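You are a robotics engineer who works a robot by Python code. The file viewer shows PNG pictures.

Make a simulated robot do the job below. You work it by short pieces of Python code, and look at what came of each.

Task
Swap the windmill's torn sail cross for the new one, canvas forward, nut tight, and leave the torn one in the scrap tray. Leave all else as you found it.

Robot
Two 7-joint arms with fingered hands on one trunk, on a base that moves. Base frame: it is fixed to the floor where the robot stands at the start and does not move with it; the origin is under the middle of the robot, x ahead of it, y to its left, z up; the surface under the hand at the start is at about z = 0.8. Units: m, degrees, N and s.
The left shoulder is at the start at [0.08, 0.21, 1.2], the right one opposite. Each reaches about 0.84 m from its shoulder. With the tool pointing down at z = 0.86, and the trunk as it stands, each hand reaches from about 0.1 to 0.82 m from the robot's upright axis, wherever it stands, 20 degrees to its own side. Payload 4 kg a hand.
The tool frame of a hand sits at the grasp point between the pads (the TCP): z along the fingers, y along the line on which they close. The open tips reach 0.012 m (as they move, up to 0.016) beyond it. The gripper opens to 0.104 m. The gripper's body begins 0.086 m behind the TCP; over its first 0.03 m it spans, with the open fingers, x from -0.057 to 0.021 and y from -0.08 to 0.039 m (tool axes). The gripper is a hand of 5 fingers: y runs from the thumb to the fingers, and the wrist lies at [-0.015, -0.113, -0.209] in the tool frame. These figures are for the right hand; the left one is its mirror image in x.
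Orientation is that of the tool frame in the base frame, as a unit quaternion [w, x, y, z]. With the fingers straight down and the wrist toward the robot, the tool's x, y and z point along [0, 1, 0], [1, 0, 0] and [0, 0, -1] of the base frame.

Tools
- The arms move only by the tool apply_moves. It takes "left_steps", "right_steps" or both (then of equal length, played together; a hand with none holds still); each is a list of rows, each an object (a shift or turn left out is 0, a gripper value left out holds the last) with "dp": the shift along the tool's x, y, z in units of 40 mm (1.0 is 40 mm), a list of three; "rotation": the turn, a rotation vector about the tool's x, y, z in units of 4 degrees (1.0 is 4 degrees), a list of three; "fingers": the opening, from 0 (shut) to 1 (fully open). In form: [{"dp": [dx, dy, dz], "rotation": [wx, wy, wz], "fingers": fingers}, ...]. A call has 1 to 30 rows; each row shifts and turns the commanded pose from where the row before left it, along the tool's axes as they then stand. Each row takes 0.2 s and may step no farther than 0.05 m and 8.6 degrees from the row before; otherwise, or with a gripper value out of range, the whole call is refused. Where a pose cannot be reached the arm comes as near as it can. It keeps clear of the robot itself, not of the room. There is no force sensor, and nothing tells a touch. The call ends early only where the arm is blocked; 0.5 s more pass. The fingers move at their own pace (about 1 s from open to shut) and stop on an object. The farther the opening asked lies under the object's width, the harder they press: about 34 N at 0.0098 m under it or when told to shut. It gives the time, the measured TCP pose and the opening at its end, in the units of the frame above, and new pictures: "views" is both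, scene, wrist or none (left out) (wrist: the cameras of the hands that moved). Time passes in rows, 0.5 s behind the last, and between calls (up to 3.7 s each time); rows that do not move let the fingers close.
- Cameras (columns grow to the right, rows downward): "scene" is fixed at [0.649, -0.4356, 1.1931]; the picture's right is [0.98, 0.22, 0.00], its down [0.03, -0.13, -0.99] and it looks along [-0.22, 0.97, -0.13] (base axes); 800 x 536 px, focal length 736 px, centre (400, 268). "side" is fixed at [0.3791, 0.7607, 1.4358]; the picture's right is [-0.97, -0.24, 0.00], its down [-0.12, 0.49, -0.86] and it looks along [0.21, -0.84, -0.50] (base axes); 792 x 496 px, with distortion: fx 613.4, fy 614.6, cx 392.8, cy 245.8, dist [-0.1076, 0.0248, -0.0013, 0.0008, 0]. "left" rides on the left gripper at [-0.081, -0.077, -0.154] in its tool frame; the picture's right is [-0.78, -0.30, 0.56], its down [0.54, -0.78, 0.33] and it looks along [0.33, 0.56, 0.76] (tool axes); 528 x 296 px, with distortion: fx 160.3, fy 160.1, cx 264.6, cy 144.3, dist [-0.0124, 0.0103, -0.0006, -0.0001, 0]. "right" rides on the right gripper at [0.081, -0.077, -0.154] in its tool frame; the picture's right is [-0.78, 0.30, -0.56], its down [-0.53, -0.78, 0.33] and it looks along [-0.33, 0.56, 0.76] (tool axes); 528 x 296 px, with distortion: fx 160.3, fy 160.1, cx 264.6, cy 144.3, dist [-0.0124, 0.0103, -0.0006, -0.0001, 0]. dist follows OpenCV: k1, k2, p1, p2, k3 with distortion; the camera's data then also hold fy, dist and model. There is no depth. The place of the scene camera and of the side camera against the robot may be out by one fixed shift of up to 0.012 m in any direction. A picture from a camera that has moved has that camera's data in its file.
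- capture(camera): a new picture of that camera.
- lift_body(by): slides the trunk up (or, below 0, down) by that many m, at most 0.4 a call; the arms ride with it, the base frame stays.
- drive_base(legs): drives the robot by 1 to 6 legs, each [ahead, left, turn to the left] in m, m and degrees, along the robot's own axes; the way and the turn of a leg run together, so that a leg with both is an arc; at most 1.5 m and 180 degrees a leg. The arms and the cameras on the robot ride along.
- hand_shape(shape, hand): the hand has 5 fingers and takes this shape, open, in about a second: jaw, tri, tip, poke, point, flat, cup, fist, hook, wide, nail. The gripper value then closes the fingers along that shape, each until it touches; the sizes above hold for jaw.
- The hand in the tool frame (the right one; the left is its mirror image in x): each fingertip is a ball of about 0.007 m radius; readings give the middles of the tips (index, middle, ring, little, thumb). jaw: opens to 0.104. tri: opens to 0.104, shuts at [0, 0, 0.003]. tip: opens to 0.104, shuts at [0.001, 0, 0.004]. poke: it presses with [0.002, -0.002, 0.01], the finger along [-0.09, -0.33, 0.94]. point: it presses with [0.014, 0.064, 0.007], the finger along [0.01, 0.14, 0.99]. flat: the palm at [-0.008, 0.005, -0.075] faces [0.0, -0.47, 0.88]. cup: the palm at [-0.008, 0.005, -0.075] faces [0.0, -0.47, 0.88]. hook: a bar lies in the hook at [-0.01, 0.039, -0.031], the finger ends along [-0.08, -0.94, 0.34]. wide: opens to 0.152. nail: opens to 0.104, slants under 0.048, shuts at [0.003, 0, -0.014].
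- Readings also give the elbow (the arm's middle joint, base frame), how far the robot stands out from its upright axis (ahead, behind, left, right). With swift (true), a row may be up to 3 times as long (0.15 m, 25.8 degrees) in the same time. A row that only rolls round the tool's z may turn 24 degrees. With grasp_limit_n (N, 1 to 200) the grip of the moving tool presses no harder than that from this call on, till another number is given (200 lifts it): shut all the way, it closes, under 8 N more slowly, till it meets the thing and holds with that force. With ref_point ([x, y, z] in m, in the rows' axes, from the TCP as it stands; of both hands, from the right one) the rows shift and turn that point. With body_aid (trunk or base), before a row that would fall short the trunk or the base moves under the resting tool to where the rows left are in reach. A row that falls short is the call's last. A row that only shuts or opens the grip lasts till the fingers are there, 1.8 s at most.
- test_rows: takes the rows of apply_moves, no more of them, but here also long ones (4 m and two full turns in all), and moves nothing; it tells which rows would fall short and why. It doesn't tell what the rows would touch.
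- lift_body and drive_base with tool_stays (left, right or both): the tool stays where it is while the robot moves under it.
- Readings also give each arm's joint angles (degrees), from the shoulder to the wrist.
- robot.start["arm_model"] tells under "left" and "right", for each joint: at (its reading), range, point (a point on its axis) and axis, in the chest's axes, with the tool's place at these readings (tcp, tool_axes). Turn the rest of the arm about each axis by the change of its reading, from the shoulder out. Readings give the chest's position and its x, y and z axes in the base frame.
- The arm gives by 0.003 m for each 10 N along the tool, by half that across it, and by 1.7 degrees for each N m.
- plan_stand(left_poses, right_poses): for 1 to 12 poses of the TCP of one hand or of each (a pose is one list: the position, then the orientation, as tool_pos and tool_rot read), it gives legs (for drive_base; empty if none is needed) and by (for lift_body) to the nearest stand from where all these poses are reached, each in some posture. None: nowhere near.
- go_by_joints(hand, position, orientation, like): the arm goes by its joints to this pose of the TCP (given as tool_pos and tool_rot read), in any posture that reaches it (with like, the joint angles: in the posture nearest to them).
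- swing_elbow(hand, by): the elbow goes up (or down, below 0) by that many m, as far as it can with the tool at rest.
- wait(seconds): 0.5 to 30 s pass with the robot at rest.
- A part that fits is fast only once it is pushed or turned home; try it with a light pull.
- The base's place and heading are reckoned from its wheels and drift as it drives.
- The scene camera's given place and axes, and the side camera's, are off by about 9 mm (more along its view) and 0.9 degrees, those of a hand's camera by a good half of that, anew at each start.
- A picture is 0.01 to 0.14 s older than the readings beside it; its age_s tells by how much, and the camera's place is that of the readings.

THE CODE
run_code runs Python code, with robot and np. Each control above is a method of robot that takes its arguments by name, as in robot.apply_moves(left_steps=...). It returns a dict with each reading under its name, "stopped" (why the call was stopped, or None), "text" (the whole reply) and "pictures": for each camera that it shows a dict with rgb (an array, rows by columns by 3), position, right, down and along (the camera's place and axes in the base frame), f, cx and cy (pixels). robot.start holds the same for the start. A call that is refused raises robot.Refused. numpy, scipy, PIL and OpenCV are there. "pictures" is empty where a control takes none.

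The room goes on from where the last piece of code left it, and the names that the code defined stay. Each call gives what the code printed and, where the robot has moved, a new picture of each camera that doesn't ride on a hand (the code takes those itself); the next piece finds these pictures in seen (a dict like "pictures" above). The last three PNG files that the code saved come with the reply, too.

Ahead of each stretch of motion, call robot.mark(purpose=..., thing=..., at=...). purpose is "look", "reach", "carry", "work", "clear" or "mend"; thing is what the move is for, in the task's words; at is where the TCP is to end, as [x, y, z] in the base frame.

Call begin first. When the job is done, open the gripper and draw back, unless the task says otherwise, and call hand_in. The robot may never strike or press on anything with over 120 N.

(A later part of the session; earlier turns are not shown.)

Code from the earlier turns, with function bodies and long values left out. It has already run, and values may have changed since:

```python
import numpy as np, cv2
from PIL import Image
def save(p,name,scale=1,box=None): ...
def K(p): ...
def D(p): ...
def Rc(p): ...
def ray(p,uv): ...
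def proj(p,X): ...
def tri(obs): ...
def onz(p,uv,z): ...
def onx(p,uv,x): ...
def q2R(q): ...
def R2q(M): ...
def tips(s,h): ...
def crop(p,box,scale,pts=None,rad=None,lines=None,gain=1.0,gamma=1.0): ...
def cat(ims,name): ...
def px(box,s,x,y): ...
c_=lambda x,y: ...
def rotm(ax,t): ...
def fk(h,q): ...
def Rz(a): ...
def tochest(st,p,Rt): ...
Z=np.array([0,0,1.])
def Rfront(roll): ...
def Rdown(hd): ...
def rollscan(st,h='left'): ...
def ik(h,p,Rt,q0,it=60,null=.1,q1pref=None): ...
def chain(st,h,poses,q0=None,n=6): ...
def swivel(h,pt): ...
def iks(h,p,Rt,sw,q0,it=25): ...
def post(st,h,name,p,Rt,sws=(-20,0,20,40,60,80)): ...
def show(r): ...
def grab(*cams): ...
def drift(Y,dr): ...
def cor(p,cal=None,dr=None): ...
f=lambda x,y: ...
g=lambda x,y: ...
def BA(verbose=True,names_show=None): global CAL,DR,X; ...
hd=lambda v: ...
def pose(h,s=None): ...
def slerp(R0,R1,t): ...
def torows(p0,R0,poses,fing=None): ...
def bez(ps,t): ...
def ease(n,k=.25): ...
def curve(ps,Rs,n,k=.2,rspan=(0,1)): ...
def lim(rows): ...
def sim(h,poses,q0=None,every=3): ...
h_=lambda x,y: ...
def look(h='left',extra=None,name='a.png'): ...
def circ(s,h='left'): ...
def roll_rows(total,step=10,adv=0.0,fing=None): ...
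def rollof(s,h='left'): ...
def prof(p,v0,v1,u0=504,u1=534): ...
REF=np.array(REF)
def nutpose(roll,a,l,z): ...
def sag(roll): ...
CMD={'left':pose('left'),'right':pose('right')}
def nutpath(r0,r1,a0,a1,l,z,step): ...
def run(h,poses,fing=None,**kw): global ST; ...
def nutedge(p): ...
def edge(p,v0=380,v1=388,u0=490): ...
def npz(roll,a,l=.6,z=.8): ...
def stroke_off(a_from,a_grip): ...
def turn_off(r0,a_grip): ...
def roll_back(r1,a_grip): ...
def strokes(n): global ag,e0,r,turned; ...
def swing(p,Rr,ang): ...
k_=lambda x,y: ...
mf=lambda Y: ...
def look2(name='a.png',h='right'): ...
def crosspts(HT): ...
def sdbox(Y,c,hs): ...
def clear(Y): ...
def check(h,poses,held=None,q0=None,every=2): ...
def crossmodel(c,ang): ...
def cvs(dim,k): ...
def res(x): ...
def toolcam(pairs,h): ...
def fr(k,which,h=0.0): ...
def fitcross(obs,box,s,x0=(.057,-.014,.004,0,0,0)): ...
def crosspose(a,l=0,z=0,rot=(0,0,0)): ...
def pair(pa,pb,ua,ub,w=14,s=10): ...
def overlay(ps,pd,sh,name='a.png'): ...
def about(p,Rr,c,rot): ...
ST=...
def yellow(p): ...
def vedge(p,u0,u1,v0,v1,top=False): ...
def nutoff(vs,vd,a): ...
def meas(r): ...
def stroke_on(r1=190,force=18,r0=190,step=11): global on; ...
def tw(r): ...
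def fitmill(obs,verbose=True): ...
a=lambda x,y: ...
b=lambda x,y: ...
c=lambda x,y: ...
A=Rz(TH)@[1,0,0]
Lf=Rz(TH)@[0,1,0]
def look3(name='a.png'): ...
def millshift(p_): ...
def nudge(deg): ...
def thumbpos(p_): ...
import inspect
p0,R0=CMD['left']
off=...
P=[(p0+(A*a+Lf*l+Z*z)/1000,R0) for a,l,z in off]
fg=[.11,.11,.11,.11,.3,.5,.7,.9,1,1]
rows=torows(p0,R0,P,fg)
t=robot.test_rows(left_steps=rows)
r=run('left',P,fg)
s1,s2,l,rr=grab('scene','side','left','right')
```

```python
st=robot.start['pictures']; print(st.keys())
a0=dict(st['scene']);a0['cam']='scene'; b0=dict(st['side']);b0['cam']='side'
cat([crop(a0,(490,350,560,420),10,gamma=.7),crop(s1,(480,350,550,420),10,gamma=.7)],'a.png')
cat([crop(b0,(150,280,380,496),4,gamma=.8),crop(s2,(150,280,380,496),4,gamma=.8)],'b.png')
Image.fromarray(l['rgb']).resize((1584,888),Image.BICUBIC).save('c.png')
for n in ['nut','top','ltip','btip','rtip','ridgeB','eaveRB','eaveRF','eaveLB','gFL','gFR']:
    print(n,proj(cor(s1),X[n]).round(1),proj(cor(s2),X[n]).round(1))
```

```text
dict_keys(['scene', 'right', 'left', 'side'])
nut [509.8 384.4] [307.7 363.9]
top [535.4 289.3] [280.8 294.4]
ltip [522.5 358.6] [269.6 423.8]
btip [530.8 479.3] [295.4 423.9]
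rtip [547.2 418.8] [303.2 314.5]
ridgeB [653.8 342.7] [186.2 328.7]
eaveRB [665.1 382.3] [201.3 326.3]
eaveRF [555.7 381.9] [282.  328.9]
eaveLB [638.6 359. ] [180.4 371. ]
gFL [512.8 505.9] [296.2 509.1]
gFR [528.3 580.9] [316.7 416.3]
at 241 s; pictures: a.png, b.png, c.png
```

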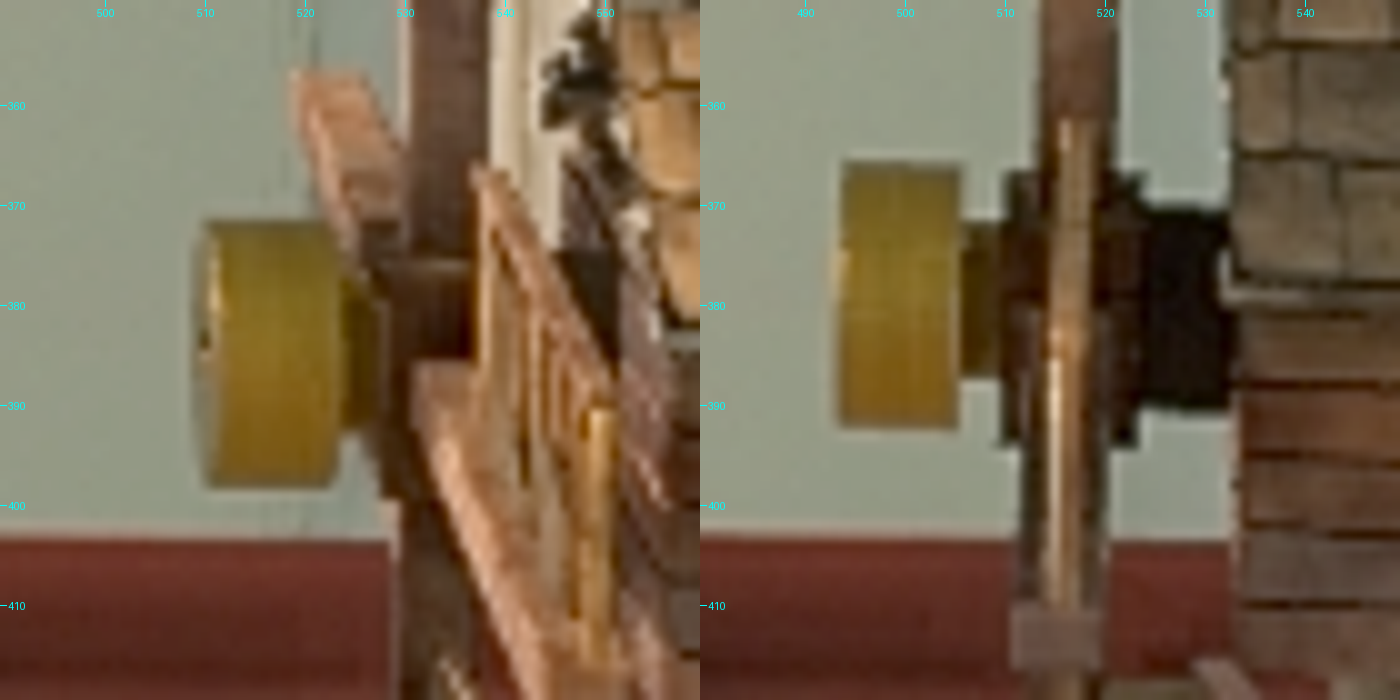

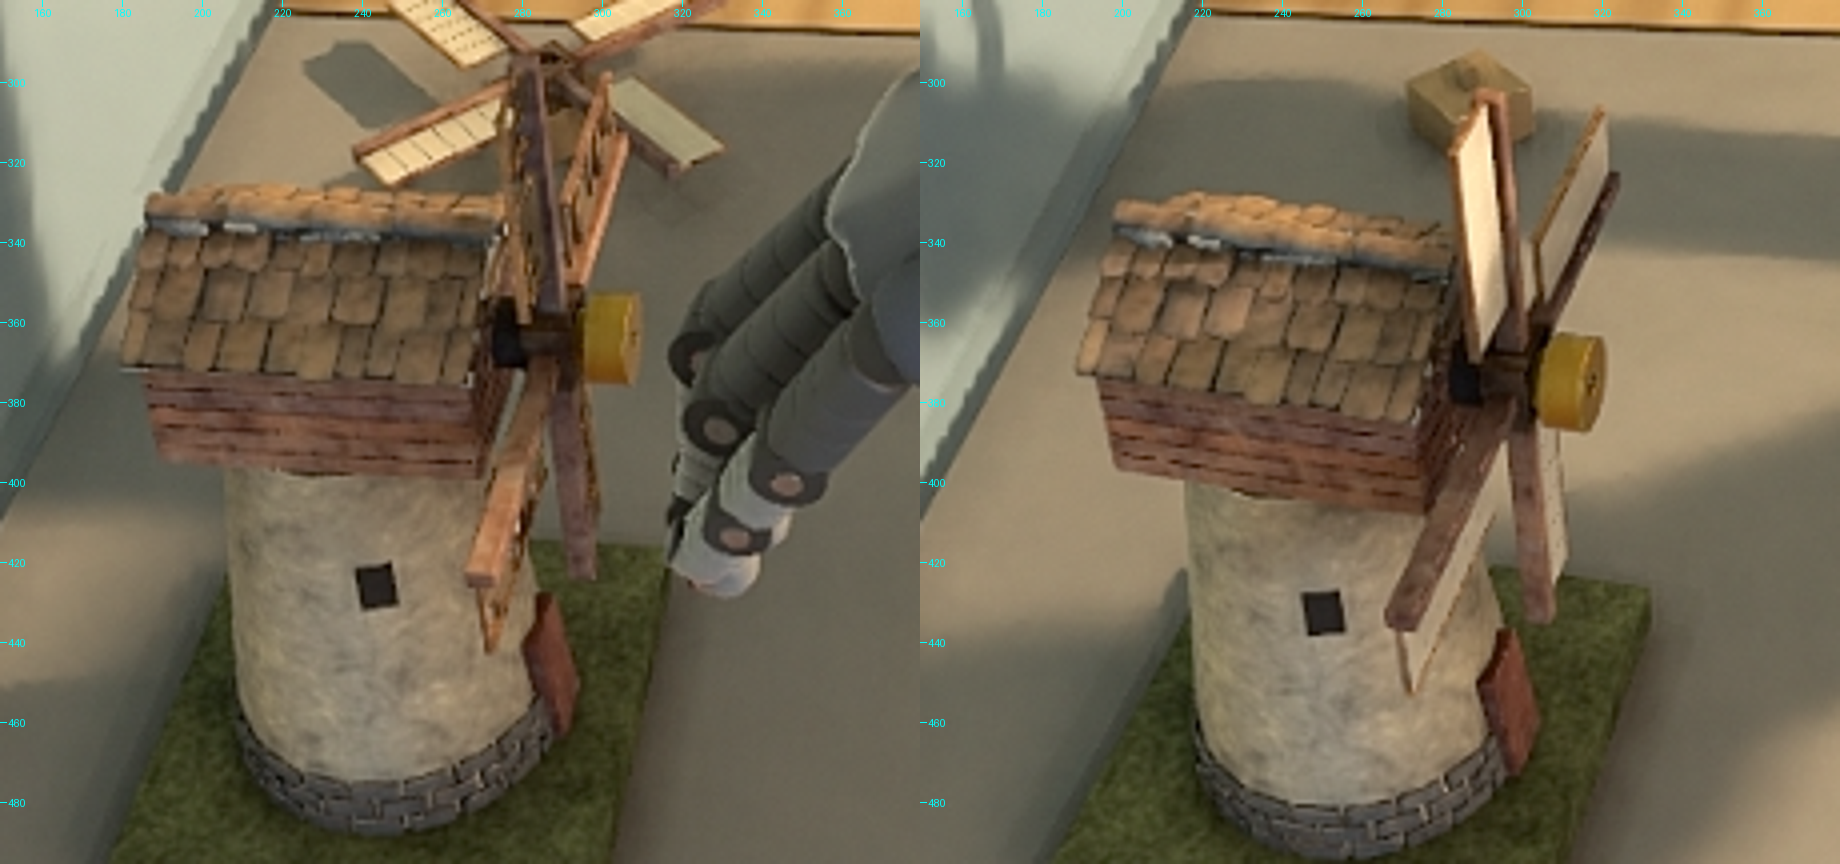

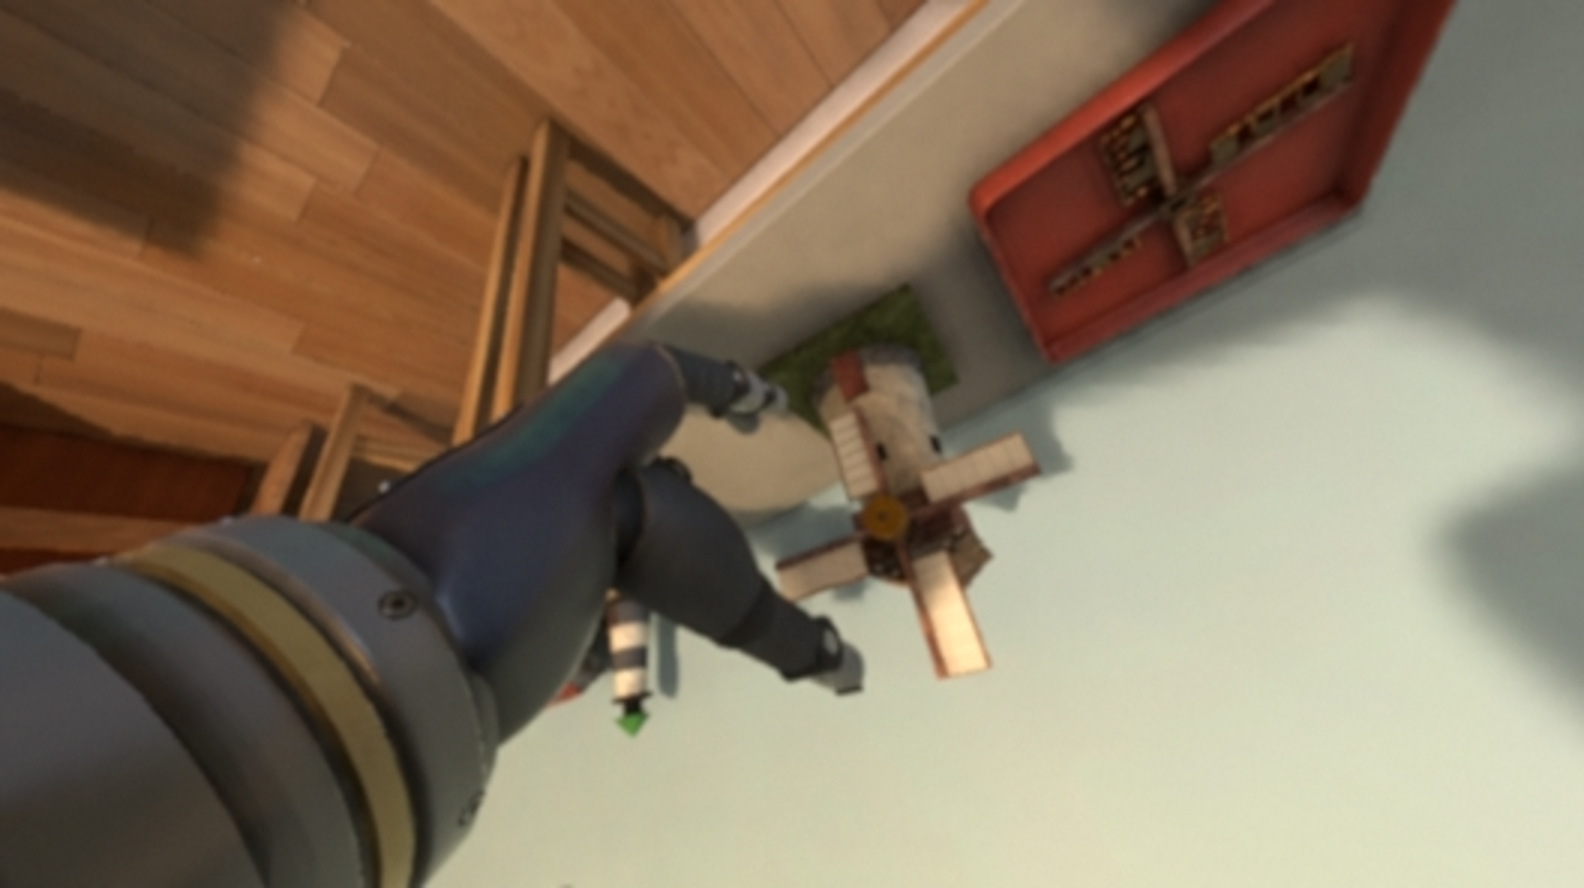

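```python
obs=[('nut',(s1,np.array([493.2,379.]))),('ridgeB',(s1,np.array([636.5,341.]))),('eaveRB',(s1,np.array([641.5,381.5]))),('gFL',(s1,np.array([506.,497.5]))),
('nut',(s2,np.array([317.3,375.5]))),('ridgeB',(s2,np.array([198,331.]))),('eaveLB',(s2,np.array([188.3,372.5]))),('gFR',(s2,np.array([332,426.5])))]
T=fitmill(obs)
c0=np.array([0.5922,0.264,0.8])+np.array([np.cos(np.radians(10)),np.sin(np.radians(10)),0])*.087
print('centre shift mm',((T(c0)-c0)*1000).round(1),'nut shift',((T(X['nut'])-X['nut'])*1000).round(1))
for n in ['gFL','gFR','gBL']: print(n,((T(X[n])-X[n])*1000).round(1))
cat([Image.fromarray(a0['rgb']),Image.fromarray(s1['rgb'])],'a.png')
cat([Image.fromarray(b0['rgb']),Image.fromarray(s2['rgb'])],'b.png')
```

```text
base shift a,l,z mm [-15.1  10.3   0.4] rot about a,l,z deg [ 0.21  0.09 -6.78] rms 0.44
centre shift mm [-16.7   6.5   0.3] nut shift [-17.5  16.2   0.5]
gFL [-8.8 16.2  0.8]
gFR [-26.4  14.3   0.2]
gBL [-6.6 -1.   0.5]
at 241 s; pictures: a.png, b.png
```

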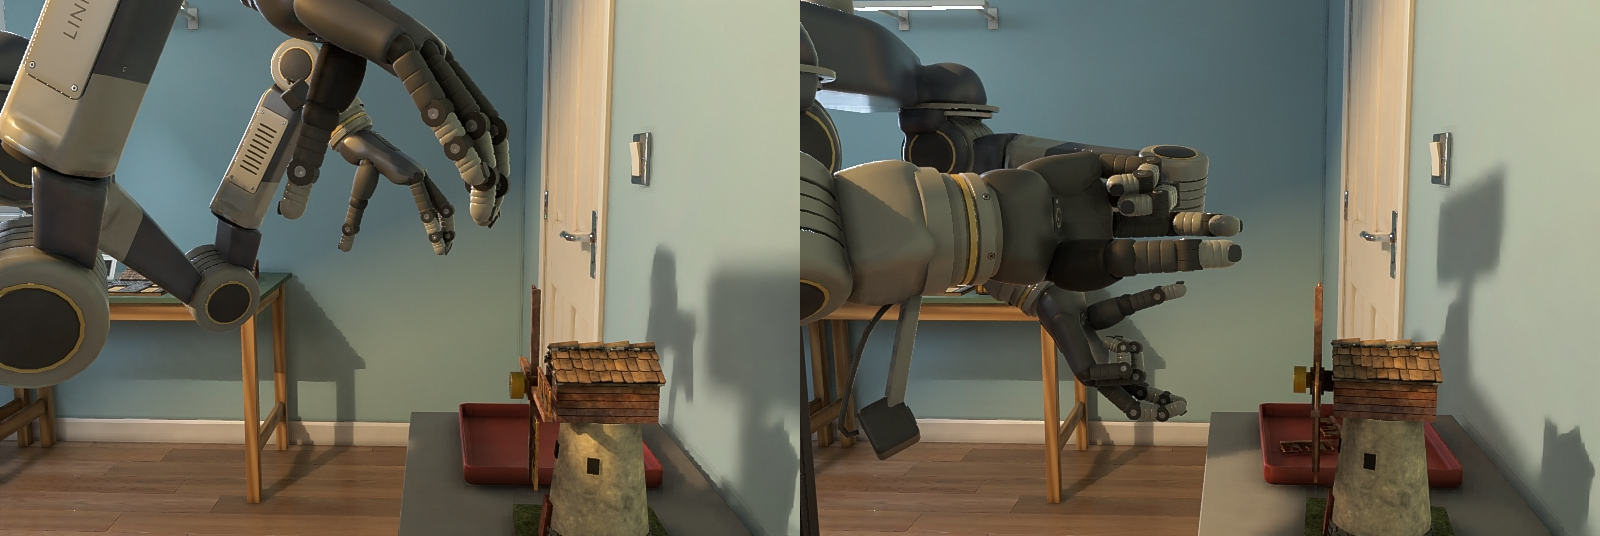

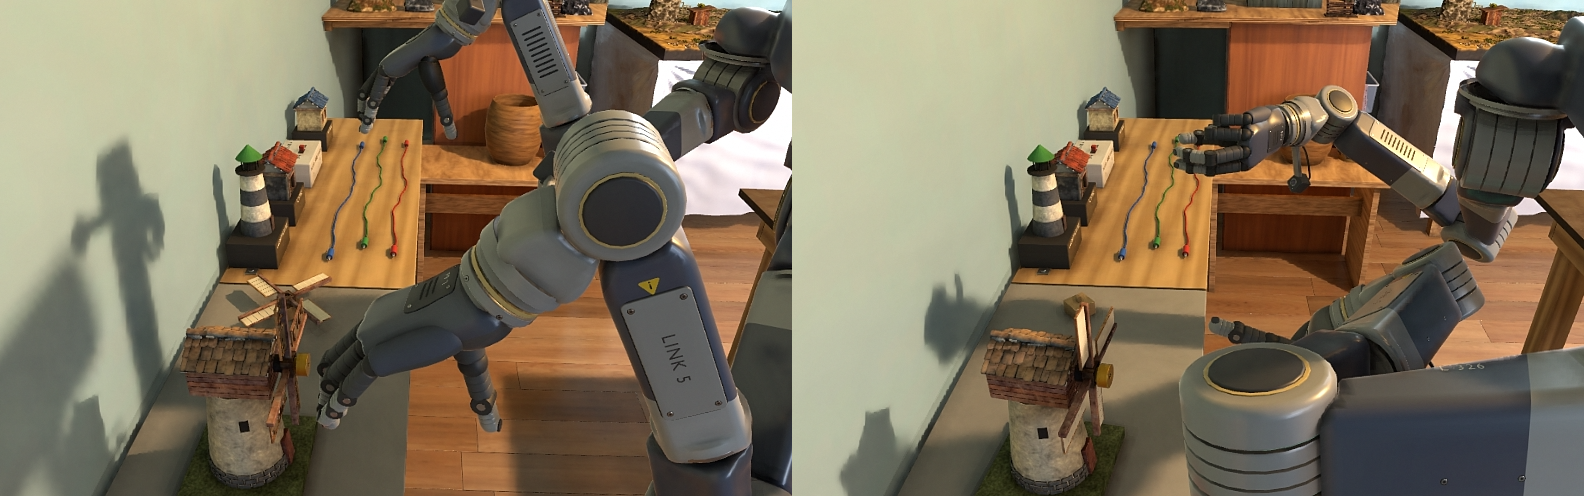

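Request:
hand_in()

```text
Handed in.
```

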